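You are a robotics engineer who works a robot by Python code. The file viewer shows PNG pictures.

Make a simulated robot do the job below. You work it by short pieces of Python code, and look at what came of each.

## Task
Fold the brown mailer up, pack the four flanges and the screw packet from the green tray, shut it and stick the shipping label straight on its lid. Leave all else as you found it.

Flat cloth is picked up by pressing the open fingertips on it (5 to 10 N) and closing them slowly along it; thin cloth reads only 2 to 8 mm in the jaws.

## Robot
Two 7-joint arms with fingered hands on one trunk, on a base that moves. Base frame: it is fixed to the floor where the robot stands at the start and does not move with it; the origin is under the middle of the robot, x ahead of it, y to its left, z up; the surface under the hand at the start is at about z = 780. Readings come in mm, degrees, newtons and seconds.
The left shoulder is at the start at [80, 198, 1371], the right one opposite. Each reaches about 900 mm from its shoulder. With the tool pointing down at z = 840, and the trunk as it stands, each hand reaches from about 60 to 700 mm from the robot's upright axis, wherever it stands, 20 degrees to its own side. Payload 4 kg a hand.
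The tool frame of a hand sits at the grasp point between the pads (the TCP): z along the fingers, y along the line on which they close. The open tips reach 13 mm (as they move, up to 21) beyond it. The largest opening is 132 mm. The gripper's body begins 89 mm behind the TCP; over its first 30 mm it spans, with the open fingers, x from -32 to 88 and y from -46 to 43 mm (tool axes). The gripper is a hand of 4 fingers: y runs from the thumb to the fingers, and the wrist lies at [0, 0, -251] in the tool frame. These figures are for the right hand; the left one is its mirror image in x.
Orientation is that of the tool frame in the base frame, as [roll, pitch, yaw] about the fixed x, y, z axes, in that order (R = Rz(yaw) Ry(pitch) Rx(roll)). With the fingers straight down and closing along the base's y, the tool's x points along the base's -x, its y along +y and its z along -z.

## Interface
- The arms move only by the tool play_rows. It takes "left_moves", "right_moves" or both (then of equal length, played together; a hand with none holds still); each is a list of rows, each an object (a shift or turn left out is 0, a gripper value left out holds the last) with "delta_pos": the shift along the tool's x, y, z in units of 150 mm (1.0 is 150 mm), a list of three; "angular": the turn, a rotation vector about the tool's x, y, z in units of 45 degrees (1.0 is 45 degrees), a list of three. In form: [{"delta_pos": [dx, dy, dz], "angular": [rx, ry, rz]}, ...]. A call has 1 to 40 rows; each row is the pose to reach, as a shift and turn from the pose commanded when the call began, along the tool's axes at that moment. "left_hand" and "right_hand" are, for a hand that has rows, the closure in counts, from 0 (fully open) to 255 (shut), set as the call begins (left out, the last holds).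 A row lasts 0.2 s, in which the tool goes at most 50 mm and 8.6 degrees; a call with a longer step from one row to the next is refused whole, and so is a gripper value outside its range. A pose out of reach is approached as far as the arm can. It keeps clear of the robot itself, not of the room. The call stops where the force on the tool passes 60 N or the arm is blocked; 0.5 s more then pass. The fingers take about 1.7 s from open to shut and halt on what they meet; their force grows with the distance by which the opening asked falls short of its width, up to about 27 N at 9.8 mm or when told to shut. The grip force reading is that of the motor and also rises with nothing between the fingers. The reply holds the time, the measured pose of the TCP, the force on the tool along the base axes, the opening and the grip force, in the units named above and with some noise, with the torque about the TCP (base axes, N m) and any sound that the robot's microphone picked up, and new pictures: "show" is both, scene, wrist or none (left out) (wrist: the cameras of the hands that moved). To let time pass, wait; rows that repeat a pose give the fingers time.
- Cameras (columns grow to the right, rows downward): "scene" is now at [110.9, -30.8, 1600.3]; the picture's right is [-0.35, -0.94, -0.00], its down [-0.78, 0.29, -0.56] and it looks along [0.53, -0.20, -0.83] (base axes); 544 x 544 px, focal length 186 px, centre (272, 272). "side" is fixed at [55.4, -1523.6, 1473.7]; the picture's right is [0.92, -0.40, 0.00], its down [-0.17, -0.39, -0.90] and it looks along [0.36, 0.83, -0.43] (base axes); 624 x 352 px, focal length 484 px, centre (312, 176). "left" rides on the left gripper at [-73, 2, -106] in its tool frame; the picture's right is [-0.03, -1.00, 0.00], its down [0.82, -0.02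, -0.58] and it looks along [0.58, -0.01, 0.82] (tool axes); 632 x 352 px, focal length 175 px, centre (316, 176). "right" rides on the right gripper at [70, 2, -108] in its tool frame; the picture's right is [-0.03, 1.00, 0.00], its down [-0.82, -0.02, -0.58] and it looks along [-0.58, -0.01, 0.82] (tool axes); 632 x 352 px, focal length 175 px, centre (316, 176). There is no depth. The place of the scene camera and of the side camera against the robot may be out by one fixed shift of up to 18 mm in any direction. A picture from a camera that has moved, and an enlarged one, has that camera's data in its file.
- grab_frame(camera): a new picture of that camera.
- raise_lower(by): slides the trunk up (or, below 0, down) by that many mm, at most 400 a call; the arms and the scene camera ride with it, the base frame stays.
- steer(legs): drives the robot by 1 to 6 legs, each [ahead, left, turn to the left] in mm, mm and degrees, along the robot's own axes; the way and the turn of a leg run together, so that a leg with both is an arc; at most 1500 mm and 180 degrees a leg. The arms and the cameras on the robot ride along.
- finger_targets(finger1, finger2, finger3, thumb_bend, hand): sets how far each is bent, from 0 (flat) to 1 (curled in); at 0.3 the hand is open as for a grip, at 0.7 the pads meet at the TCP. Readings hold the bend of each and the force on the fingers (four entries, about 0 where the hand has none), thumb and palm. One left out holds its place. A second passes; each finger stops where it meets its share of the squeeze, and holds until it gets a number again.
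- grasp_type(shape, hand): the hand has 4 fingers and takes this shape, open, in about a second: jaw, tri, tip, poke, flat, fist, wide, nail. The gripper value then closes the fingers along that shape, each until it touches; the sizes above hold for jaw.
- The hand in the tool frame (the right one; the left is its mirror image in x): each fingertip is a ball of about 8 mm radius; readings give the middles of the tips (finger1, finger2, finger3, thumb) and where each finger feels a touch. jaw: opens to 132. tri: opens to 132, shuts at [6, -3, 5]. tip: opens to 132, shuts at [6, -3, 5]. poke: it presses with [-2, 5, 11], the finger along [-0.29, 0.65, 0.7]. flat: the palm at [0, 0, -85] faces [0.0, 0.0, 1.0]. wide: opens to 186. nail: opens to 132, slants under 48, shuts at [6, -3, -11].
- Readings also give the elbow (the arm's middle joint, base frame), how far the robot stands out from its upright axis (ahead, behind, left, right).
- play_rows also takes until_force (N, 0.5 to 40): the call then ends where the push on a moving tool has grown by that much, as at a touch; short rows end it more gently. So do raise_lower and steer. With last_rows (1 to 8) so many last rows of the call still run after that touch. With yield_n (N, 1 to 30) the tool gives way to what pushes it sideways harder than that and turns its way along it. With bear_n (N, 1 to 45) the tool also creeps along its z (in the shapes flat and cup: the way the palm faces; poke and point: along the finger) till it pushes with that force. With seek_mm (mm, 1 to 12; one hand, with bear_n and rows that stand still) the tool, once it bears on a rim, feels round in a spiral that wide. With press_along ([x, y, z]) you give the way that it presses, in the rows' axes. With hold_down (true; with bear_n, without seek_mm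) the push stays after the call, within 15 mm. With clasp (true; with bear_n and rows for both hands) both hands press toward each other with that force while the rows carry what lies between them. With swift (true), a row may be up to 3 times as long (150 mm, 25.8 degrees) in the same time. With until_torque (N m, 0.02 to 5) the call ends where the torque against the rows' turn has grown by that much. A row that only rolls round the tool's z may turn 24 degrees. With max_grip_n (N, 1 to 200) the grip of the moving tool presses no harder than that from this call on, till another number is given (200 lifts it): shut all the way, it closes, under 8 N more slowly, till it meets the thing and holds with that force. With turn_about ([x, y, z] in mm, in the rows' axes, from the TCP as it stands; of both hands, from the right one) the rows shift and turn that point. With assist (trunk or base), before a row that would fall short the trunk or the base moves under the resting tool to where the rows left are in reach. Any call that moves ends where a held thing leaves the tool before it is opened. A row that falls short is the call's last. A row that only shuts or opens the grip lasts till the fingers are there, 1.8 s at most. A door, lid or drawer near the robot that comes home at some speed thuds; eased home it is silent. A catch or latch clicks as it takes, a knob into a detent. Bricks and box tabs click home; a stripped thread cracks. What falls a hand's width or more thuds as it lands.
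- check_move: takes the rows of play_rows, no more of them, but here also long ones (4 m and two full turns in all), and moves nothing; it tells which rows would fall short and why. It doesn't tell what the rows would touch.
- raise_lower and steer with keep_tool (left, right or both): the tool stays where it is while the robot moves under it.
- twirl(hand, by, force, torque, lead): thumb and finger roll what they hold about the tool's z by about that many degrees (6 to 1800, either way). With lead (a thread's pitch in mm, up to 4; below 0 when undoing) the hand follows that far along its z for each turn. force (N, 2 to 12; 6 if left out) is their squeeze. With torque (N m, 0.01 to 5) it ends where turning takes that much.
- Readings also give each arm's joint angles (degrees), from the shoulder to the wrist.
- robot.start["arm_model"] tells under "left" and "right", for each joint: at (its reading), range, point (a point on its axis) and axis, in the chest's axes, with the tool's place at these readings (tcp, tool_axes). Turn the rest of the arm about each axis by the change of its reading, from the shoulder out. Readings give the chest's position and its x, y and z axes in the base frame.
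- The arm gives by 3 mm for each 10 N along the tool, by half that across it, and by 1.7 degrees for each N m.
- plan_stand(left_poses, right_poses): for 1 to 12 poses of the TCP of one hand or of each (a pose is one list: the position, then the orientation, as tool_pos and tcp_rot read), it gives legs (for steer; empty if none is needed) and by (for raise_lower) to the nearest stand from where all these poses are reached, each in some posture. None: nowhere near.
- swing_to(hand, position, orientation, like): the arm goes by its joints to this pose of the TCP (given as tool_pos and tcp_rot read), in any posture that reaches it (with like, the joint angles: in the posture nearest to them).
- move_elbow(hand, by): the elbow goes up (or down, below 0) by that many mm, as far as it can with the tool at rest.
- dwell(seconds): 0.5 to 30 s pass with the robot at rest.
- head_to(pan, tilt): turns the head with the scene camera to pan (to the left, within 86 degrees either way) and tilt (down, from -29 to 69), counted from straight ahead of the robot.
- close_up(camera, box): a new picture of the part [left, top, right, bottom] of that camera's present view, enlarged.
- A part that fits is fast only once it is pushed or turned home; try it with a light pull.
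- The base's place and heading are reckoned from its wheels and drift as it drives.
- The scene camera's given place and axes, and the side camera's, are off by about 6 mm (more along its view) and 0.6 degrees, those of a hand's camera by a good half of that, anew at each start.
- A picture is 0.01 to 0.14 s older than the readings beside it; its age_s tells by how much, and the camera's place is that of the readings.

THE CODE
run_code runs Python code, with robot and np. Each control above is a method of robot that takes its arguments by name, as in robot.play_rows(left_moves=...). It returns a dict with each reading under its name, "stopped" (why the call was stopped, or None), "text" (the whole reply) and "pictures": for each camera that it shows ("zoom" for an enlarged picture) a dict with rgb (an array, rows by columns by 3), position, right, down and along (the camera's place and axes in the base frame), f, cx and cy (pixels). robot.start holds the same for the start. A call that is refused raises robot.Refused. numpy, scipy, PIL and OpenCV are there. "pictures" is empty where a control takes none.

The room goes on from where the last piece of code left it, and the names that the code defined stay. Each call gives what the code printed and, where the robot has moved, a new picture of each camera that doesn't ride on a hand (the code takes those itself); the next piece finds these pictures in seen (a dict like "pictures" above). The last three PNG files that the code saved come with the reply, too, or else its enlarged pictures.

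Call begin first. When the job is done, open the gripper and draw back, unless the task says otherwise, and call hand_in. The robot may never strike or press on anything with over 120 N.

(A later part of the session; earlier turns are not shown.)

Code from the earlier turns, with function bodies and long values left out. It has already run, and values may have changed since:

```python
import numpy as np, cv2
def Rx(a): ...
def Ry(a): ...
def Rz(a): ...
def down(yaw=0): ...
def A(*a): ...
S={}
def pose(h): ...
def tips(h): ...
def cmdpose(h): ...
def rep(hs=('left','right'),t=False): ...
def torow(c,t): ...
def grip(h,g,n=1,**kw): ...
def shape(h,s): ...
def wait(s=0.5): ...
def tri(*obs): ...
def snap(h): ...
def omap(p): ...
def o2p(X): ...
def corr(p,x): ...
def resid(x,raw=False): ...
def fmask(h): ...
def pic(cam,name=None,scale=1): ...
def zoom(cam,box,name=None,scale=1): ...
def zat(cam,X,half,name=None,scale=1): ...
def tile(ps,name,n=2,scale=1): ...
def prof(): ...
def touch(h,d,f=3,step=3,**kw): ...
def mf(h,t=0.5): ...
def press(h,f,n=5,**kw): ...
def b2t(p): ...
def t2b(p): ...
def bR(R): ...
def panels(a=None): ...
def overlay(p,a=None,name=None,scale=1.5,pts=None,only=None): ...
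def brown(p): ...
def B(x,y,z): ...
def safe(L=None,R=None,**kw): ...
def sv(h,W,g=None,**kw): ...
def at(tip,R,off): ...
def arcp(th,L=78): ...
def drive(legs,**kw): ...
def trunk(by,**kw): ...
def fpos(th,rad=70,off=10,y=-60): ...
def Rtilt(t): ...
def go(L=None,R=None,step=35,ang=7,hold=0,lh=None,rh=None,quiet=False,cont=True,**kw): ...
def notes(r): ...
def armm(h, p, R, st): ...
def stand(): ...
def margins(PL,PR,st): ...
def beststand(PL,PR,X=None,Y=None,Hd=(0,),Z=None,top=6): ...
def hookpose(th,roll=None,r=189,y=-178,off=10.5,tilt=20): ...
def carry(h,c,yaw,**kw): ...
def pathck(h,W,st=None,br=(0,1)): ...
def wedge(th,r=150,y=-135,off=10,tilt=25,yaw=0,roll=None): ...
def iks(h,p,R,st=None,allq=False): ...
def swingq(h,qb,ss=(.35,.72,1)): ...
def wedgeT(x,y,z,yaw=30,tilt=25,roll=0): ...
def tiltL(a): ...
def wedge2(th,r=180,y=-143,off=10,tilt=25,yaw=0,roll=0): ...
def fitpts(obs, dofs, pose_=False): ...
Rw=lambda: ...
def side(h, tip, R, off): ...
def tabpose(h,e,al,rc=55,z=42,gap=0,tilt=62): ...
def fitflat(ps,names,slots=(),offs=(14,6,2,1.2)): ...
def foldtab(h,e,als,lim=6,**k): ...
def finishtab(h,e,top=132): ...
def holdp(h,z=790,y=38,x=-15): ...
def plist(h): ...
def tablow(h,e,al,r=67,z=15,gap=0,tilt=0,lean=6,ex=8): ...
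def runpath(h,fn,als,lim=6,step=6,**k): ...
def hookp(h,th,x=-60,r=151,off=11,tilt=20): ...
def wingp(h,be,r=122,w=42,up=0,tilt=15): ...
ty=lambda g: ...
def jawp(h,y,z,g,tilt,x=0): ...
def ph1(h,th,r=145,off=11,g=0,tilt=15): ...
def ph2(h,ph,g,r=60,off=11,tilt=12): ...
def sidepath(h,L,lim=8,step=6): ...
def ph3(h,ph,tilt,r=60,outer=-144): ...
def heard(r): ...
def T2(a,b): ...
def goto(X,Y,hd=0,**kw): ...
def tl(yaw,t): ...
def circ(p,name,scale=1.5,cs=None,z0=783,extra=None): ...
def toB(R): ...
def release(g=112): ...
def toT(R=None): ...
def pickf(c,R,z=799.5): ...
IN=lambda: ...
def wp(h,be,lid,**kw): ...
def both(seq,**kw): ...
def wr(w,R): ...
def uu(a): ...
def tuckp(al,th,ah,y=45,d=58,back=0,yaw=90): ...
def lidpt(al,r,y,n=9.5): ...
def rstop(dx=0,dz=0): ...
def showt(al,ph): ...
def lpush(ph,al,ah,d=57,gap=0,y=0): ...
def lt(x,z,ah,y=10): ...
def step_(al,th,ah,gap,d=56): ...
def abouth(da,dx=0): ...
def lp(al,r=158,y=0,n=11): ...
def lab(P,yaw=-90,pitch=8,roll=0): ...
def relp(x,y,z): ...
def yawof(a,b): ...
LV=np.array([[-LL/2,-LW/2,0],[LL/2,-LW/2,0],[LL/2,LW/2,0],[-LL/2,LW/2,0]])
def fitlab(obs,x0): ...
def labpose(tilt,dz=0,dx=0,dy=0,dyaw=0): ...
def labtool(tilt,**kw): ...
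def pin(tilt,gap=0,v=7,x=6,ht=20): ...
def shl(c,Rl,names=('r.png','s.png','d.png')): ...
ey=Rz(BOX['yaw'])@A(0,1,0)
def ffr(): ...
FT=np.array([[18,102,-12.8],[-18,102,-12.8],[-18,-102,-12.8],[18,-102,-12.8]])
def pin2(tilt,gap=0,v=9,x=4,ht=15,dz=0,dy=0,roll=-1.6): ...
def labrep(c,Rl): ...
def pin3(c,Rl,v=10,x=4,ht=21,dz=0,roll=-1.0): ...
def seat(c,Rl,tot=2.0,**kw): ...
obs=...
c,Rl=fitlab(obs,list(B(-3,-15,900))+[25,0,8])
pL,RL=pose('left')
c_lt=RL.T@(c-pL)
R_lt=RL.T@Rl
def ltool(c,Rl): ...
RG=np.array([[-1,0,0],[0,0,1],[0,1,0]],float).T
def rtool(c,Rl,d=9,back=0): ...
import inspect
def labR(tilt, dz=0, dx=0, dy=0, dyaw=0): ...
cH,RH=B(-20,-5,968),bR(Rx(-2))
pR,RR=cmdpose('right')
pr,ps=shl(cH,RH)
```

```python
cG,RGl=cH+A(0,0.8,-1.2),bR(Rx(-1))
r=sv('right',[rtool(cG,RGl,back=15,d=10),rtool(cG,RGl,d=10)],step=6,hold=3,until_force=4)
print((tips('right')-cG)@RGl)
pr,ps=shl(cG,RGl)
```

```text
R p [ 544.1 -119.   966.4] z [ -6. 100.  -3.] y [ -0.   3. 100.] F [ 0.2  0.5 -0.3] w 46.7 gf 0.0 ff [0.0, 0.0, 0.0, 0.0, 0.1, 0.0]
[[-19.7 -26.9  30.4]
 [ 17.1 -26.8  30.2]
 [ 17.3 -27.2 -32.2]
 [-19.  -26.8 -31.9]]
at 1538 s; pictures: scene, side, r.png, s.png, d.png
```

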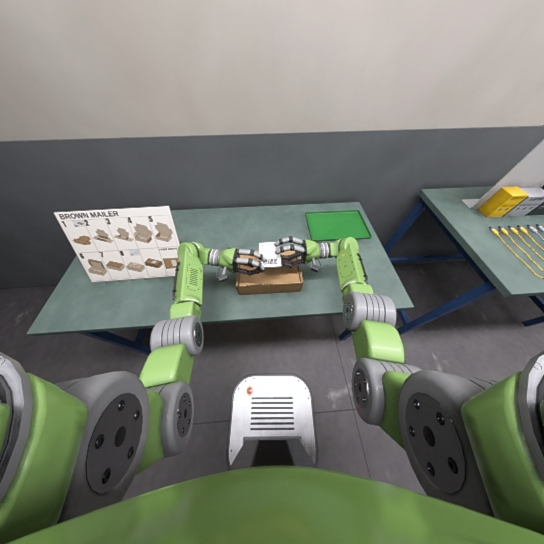

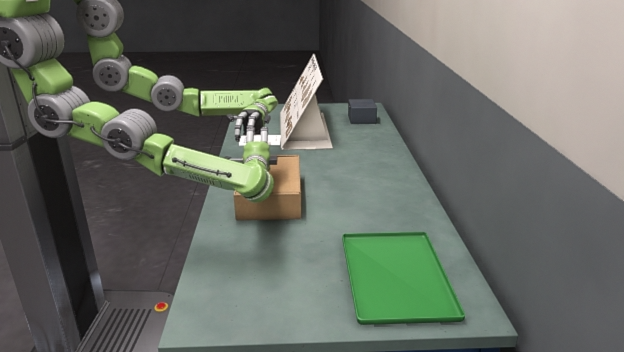

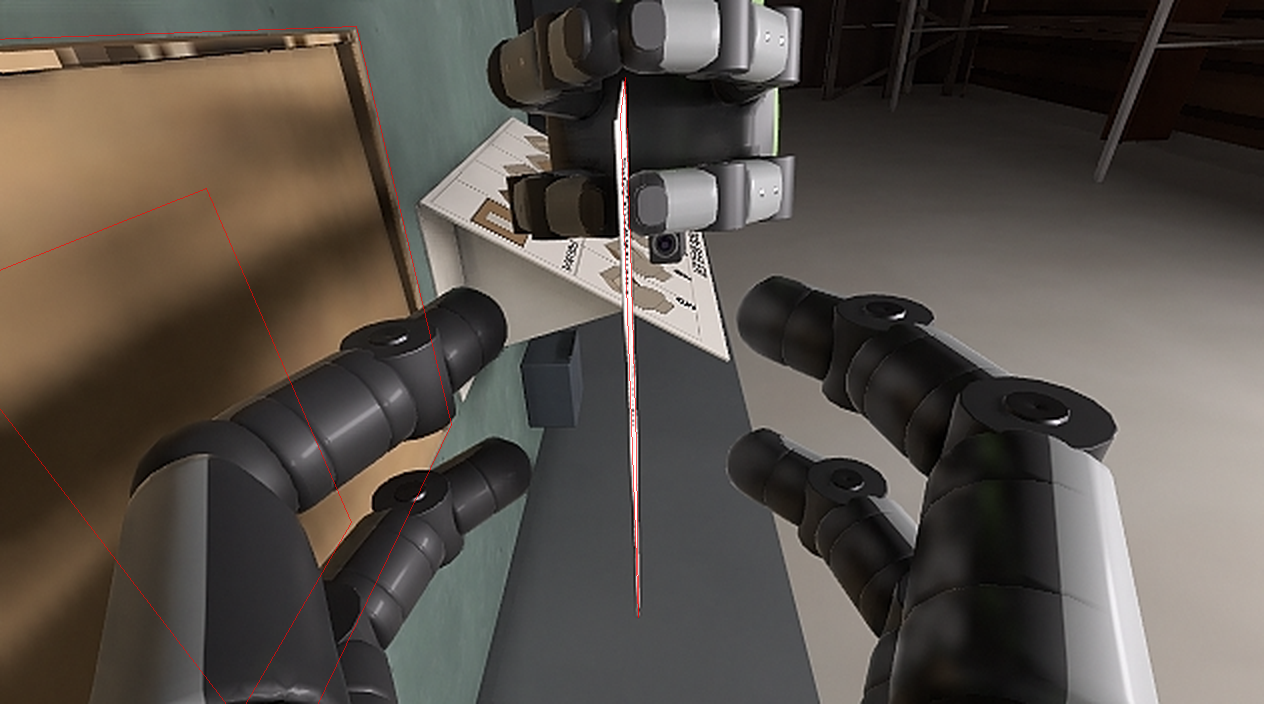

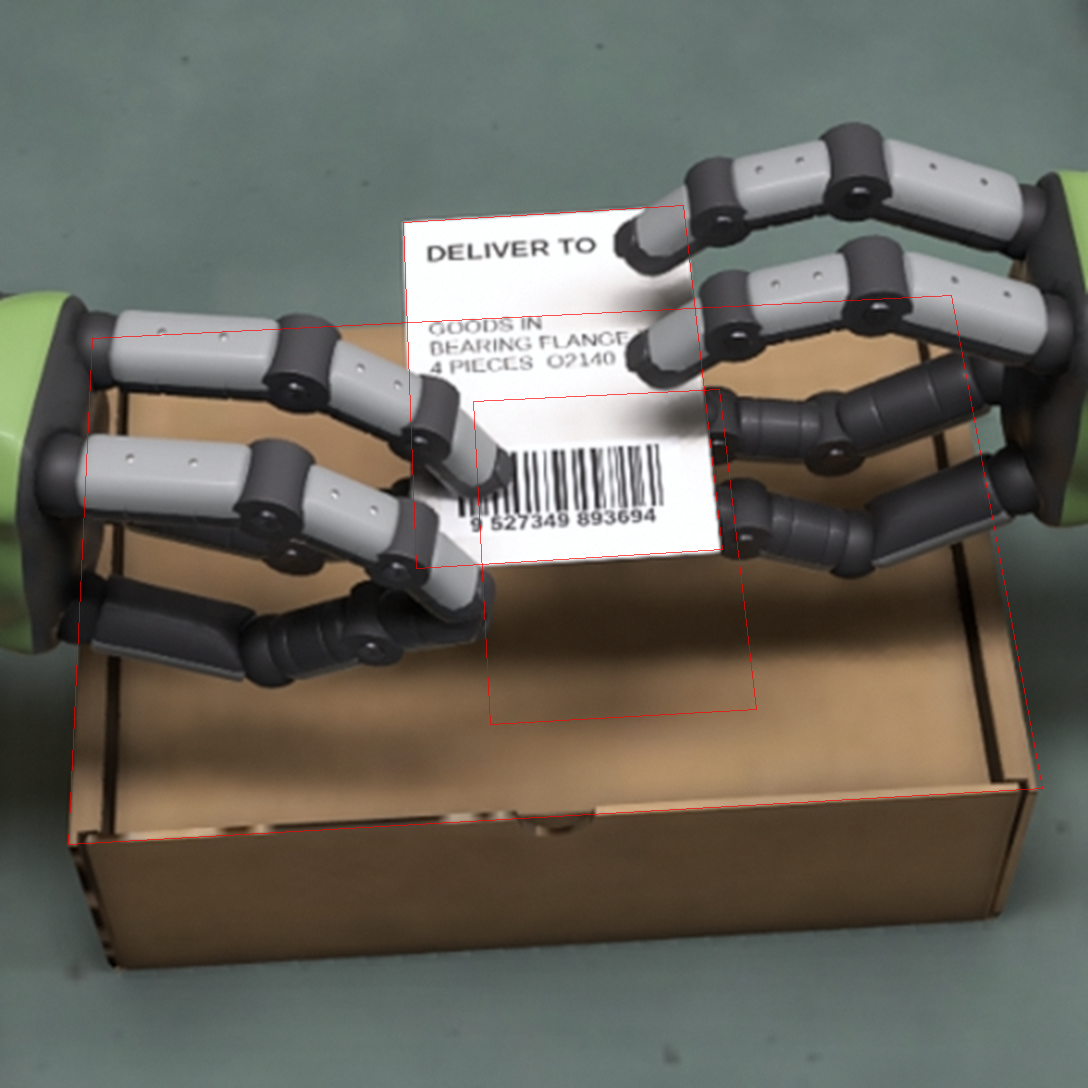

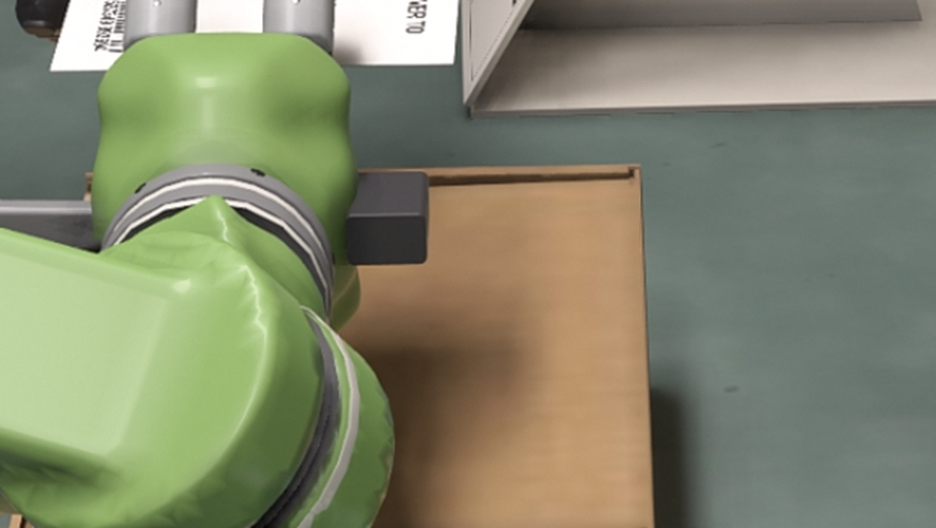

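```python
r=grip('right',255,9,max_grip_n=18); wait(0.6); rep(['left','right'])
print((tips('right')-cG)@RGl, S['right_touch'])
pr,ps=shl(cG,RGl)
```

```text
R p [ 543.9 -118.8  966.4] z [ -6. 100.  -3.] y [ -0.   3. 100.] F [-0.9  0.8 -0.4] w 0.0 gf 18.0 ff [15.7, 15.6, 14.3, 0.1, 17.3, 0.0]
L p [493.7 -60.4 965.8] z [-13. -99. -11.] y [ -5. -10.  99.] F [ 0.4 -0.5  0.5] w 0.0 gf 15.4 ff [0.1, 13.8, 13.5, 0.0, 0.0, 0.0]
R p [ 543.9 -118.8  966.4] z [ -6. 100.  -3.] y [ -0.   3. 100.] F [-1.4  0.3 -0.7] w 0.0 gf 18.3 ff [15.8, 15.6, 14.2, 0.1, 17.4, 0.1]
[[-19.6 -27.8   4.7]
 [ 16.4 -27.3   3.9]
 [ 16.8 -28.   -7.1]
 [-19.7 -27.   -4.9]] [[18.9, 1.8, 4.4], [-17.6, -0.1, 3.9], [-18.5, -1.6, 3.8], [18.0, 1.1, 5.1]]
at 1542 s; pictures: scene, side, r.png, s.png, d.png
```

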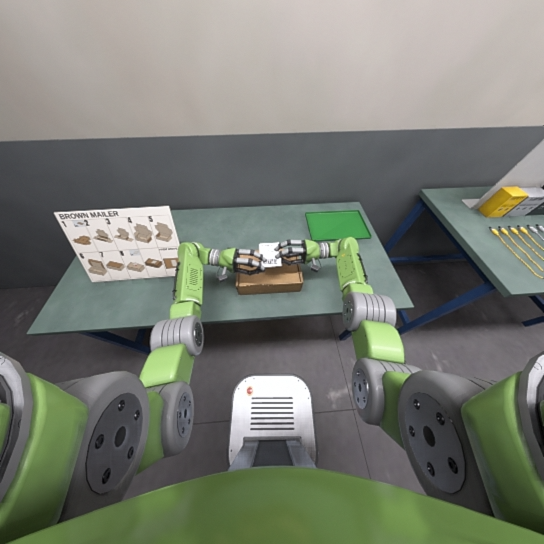

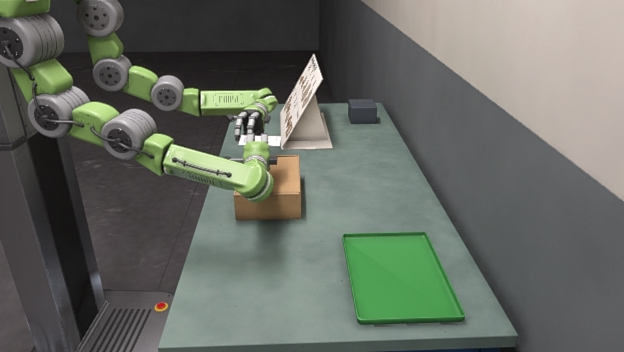

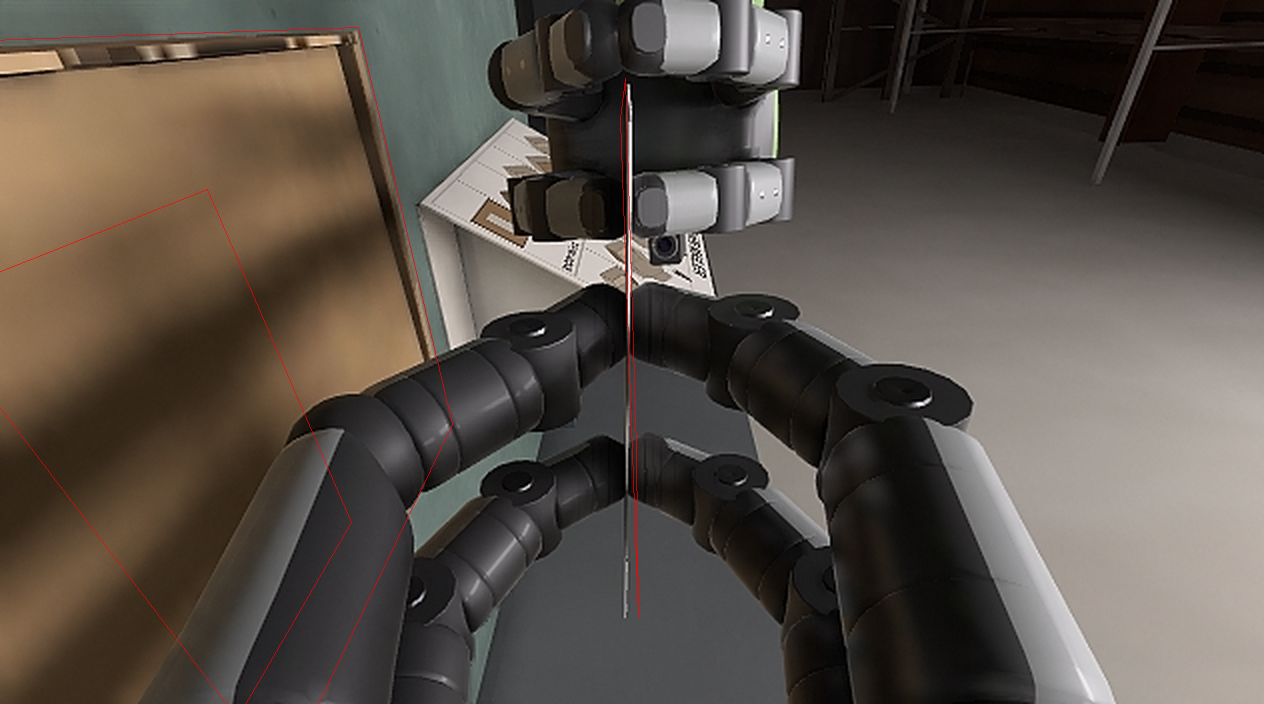

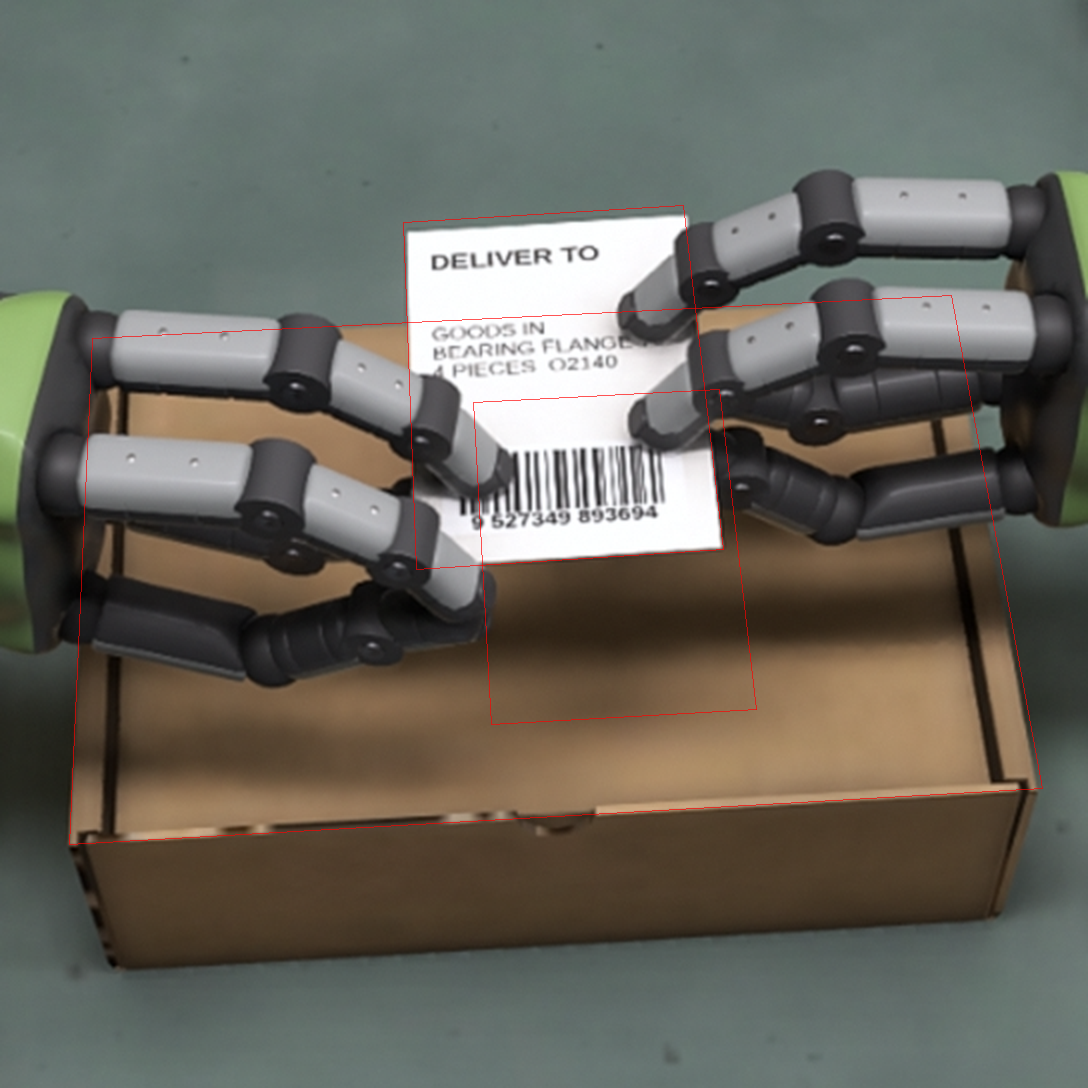

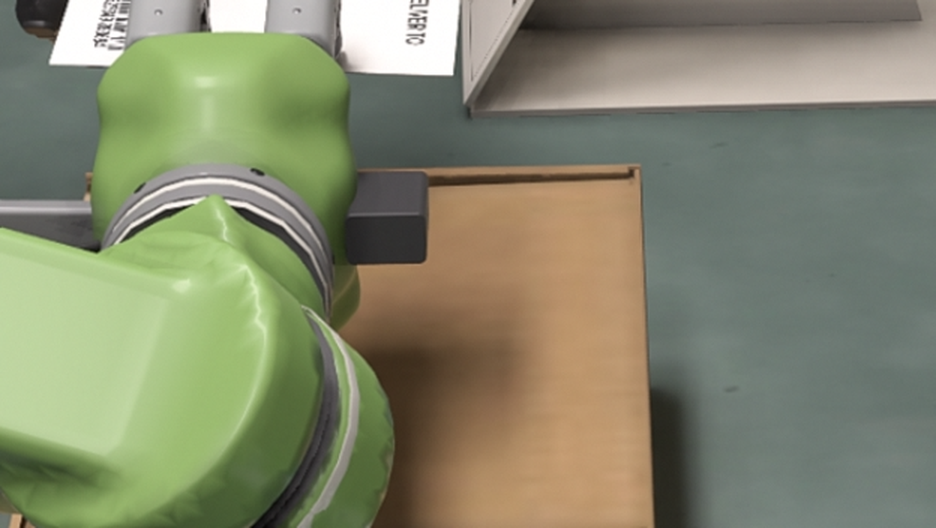

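```python
r=grip('left',170,6)
pL,RL=cmdpose('left')
r=sv('left',[(pL-RL[:,2]*55,RL)],step=10,hold=1); rep('right')
print(down(180).round(2))
FTL=FT*A(-1,1,1)
def pinL(c,Rl,v=9,x=0,ht=20,dz=0,roll=-1.6,dy=0):
    P=c+Rl@A(x,38-v,8)+A(0,0,dz)+ey*dy
    yw=np.degrees(np.arctan2(Rl[1,0],Rl[0,0]))
    R_=Rz(yw)@Ry(roll)@Rx(-ht)@down(180)
    return (P-R_@(FTL[0]+FTL[1])/2,R_)
c_rt=pose('right')[1].T@(cG+A(0,-.5,-.7)-pose('right')[0]); R_rt=pose('right')[1].T@bR(Ry(1.5)@Rx(-1))
def rtl(c,Rl): Rt=Rl@R_rt.T; return (c-Rt@c_rt,Rt)
WL=pinL(*labR(35),dz=75,dy=45)
pathck('left',[WL,pinL(*labR(35))])
r=sv('left',[(pL-RL[:,2]*110+A(0,0,10),Rx(30)@RL),WL],step=15,ang=4,hold=1)
shape('left','wide')
r=sv('right',[rtl(B(-10,-15,945),bR(Rx(-20))),rtl(*labR(35,dz=20))],step=10,ang=3,hold=2)
def shl2(c,Rl,names=('l.png','s.png','r.png')):
    P=c+LV@Rl.T; T_=labpose(0); PT=T_[0]+LV@T_[1].T
    ex=[P,PT,[B(91,135.5,861),B(91,-135.5,861),B(-90,-135.5,861),B(-90,135.5,861)]]
    pl=zat('left',c,90); circ(pl,names[0],2,cs=[],extra=ex)
    ps=zat('scene',B(0,0,865),160); circ(ps,names[1],2,cs=[],extra=ex)
    pr=zat('right',c,90); circ(pr,names[2],2,cs=[],extra=ex)
    return pl,ps,pr
pl,ps,pr=shl2(*labR(35,dz=20))
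```

```text
L p [493.6 -60.2 965.7] z [-13. -99. -11.] y [ -5. -10.  99.] F [-0.2 -0.2 -0.1] w 44.5 gf 0.0 ff [0.0, 0.0, 0.1, 0.0, 0.0, 0.0]
L p [501.9  -5.6 970.9] z [-12. -99. -11.] y [ -5. -10.  99.] F [ 0.  -0.6 -0.4] w 44.5 gf 0.1 ff [0.1, 0.0, 0.0, 0.0, 0.0, 0.0]
R p [ 544.1 -118.8  966.4] z [ -6. 100.  -3.] y [ -0.   3. 100.] F [-0.5  0.4  0. ] w 0.0 gf 17.9 ff [16.5, 15.4, 14.6, 0.0, 17.2, 0.0]
[[ 1. -0.  0.]
 [-0. -1.  0.]
 [ 0.  0. -1.]]
[556.  69. 899.]   13 [  6   4  61  43 150 135  43] |   19 [   6    1   75   26   65 -126  -45]
[558.  24. 824.]    9 [  1  15  24  67 154 129  51] |   26 [   1    2   63   29   56 -111  -50]
L p [556.9  69.4 898.9] z [  4. -34. -94.] y [  4. -94.  34.] F [-0.5  0.   0.1] w 44.5 gf 0.0 ff [0.0, 0.0, 0.1, 0.1, 0.1, 0.0]
R p [ 562.1 -121.5  918.5] z [ -2.  81. -59.] y [-8. 58. 81.] F [-0.2 -0.5  0.6] w 0.0 gf 18.4 ff [17.6, 15.4, 14.9, 0.0, 17.9, 0.0]
at 1554 s; pictures: scene, side, l.png, s.png, r.png
```

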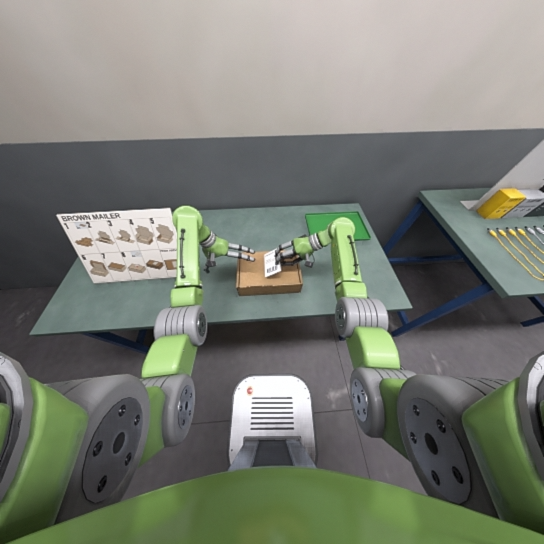

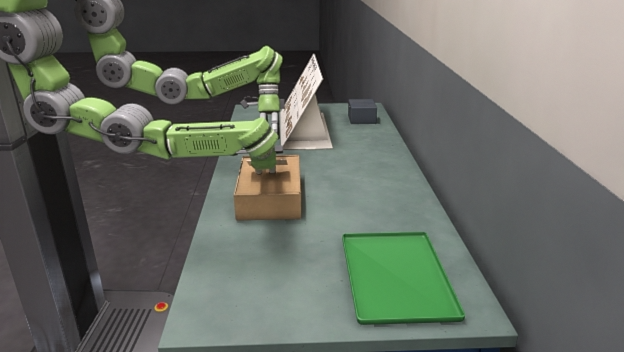

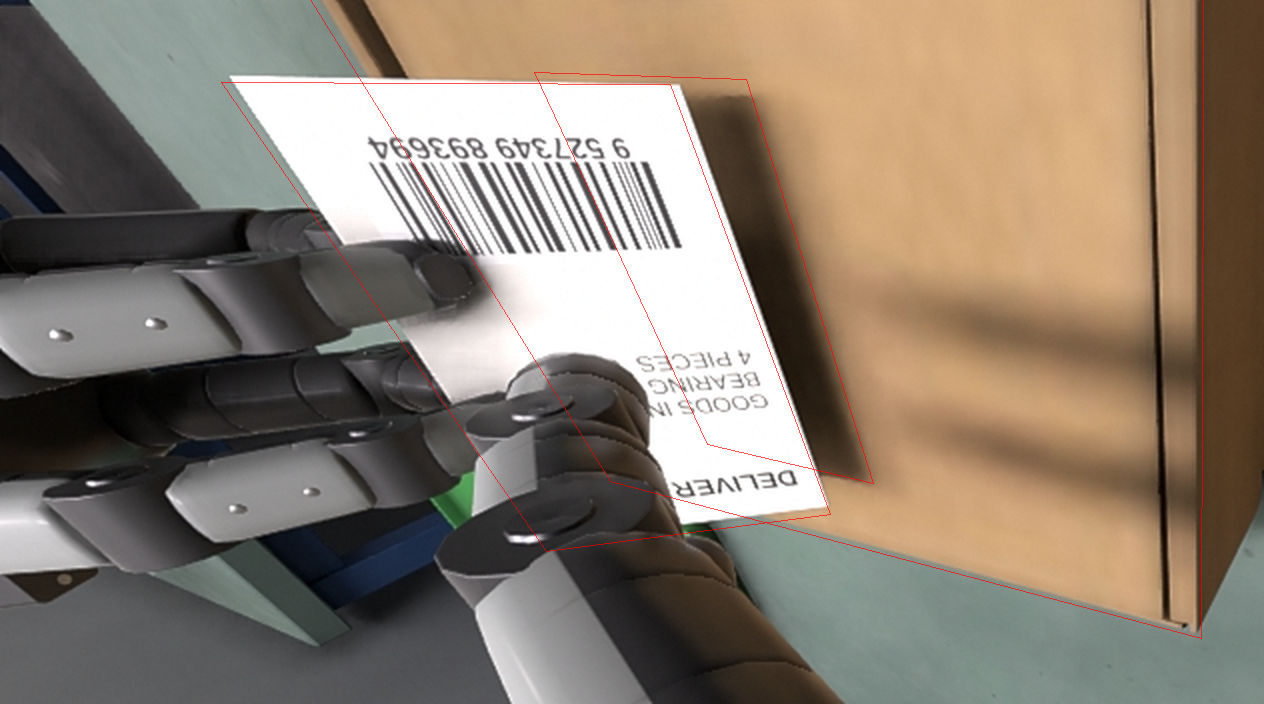

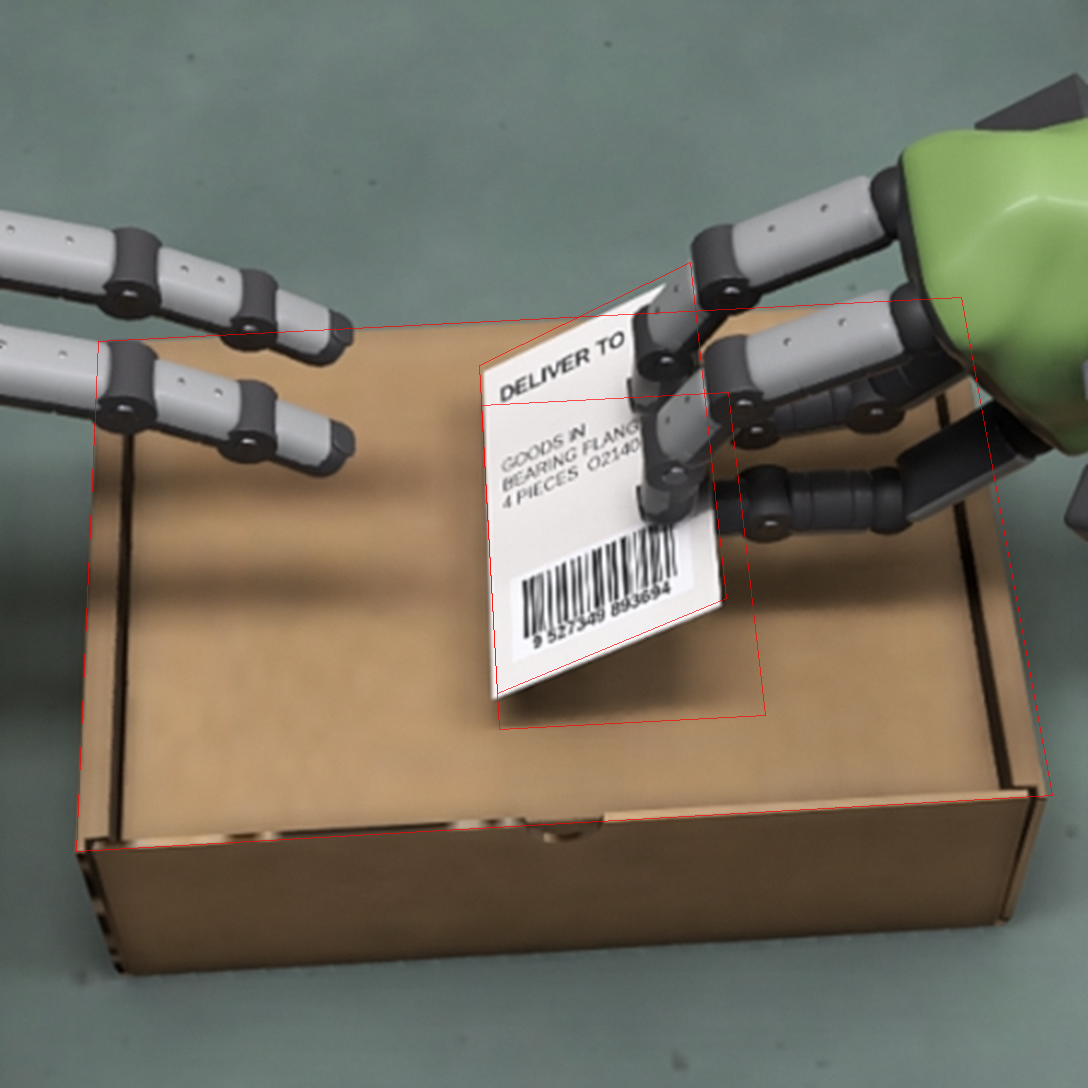

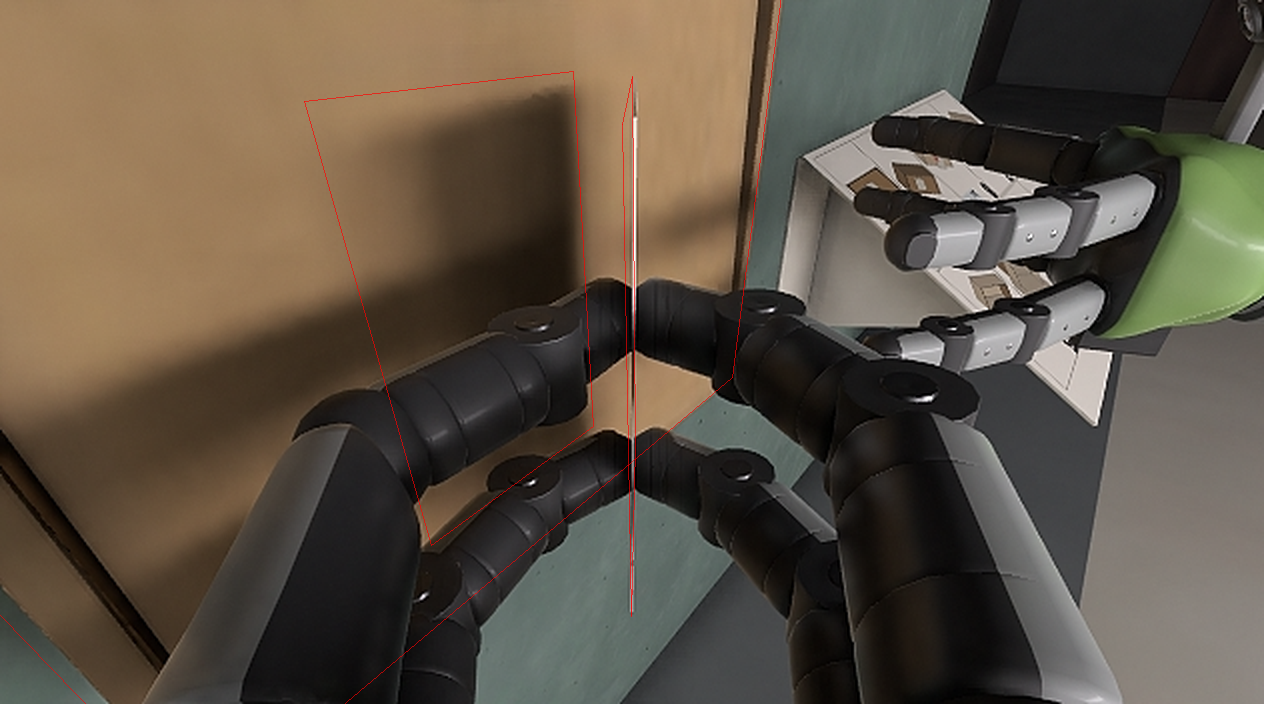

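```python
obs=[(pl,2,0,230,75),(pl,2,3,680,85),(pl,2,2,826,507),(ps,2,2,482,371),(ps,2,3,493,699),(ps,2,0,723,606),(pr,2,(0,1),636,200),(pr,2,(0,1),632,600),(pr,2,(2,3),636,100)]
c,Rl=fitlab(obs,list(labR(35,dz=20)[0])+[-35,-1.6,3.2]); labrep(c,Rl)
pR,RR=pose('right'); c_rt=RR.T@(c-pR); R_rt=RR.T@Rl
print('tips in label',((tips('right')-c)@Rl).round(1).tolist())
r=go(R=[rtl(*labR(35,dz=6)),rtl(*labR(35,dz=0.5))],step=3,ang=1,hold=3,until_force=3)
pl,ps,pr=shl2(*labR(35))
```

```text
label [562.3 -94.5 900.6 -35.9  -1.6   2. ] rms 3.5
box frame [ -1.4 -12.7 900.6] [-35.9  -1.6  -1.2]
[[-59.9, -42.3, 921.3], [54.5, -44.7, 924.4], [57.0, 16.9, 879.9], [-57.4, 19.3, 876.8]]
tips in label [[-19.3, -28.7, 3.6], [16.9, -26.6, 4.8], [17.5, -28.4, -6.7], [-19.0, -27.8, -6.0]]
R p [ 562.1 -120.3  898.7] z [ -4.  81. -59.] y [-9. 58. 81.] F [-0.9 -0.5  0.2] w 0.0 gf 17.9 ff [17.7, 15.6, 14.9, 0.0, 18.1, 0.0]
at 1556 s; pictures: scene, side, l.png, s.png, r.png
```

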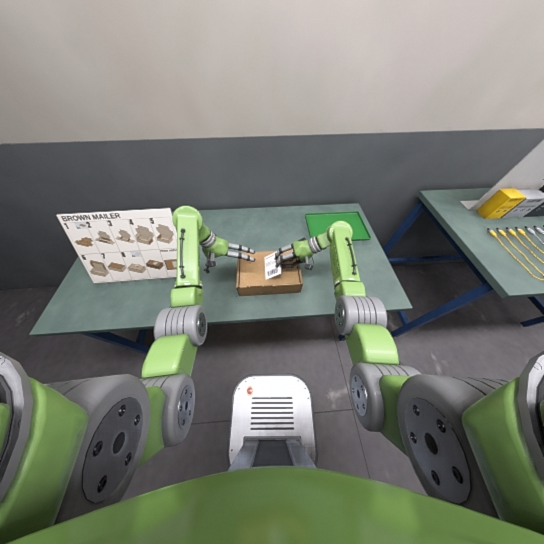

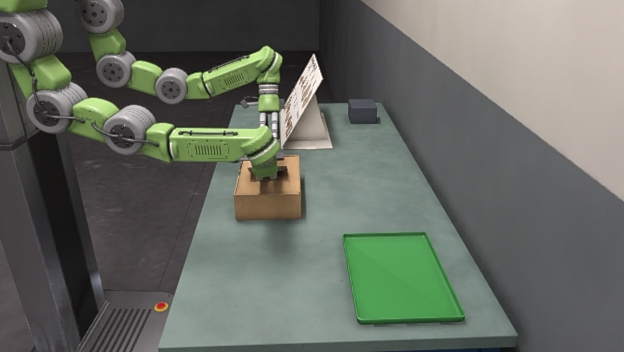

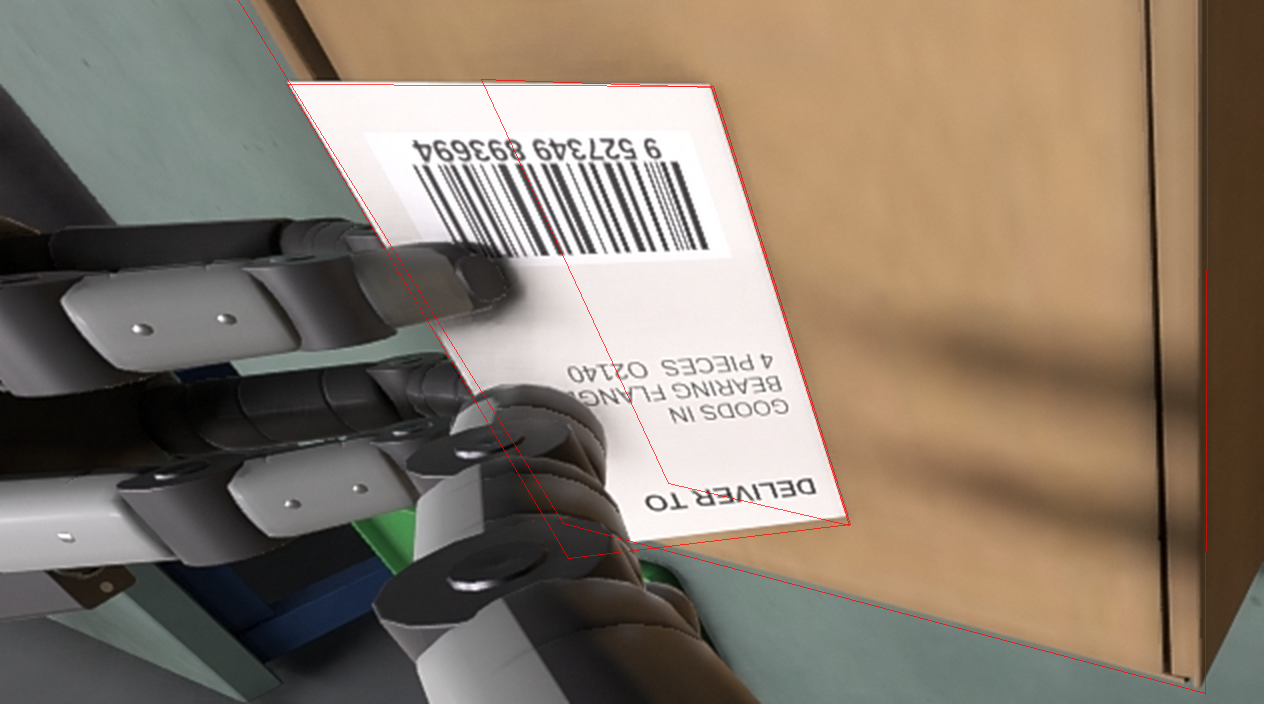

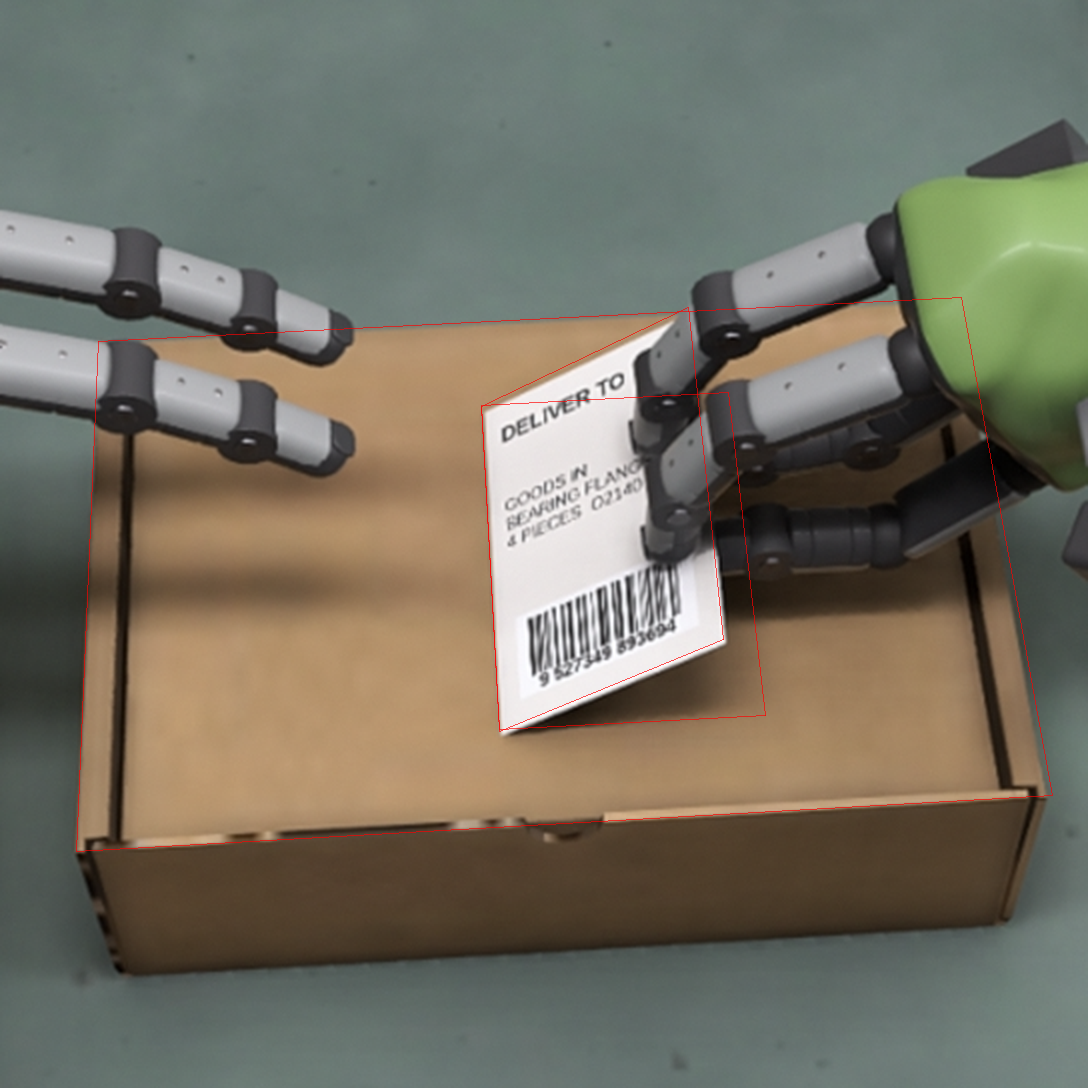

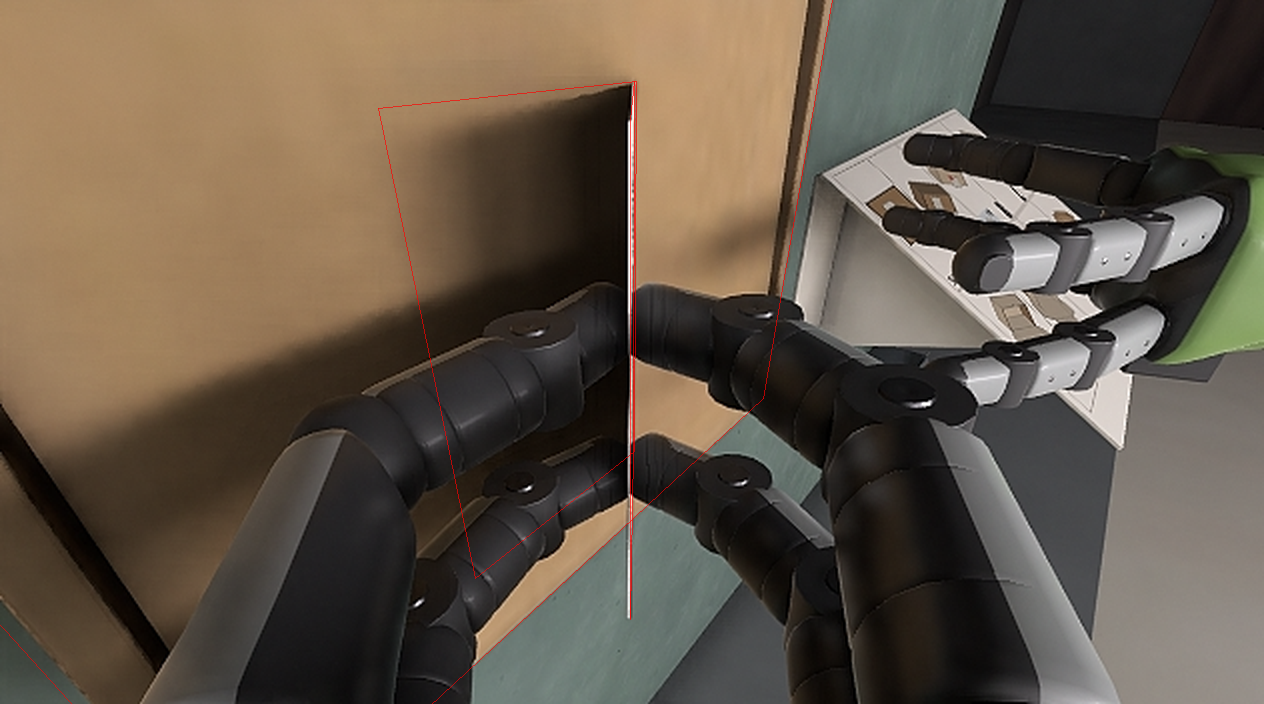

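```python
def fence(y=22.0,dz=0,x=0,ht=20,roll=-1.6):
    R_=bR(Ry(roll)@Rx(-ht)@down(180)); P=B(x,y,859.6+0.029*x+8+dz)
    return (P-R_@(FTL[0]+FTL[1])/2,R_)
def ffl(): return S['left_finger forces'][:2]
r=sv('left',[fence(dz=30,y=30),fence(dz=4)],step=10,hold=3,until_force=3)
print(t2b(tips('left')))
for dz in np.arange(2,-4.1,-1):
    go(L=[fence(dz=dz)],step=2,hold=3,quiet=True); print(dz,ffl()); FZ=dz
    if max(ffl())>0.35: break
pl,ps,pr=shl2(*labR(35))
```

```text
L p [558.2  32.5 824.4] z [  5. -34. -94.] y [  3. -94.  34.] F [0.6 0.  0. ] w 185.0 gf 0.1 ff [0.1, 0.0, 0.0, 0.0, 0.1, 0.1]
[[-18.   22.3 870.8]
 [ 17.1  23.  871.6]
 [ 20.9 213.2 802.2]
 [-15.8 214.4 802.2]]
2.0 [0.0, 0.0]
1.0 [0.0, 0.0]
0.0 [0.0, 0.1]
-1.0 [0.0, 0.0]
-2.0 [0.4, 0.4]
at 1565 s; pictures: scene, side, l.png, s.png, r.png
```

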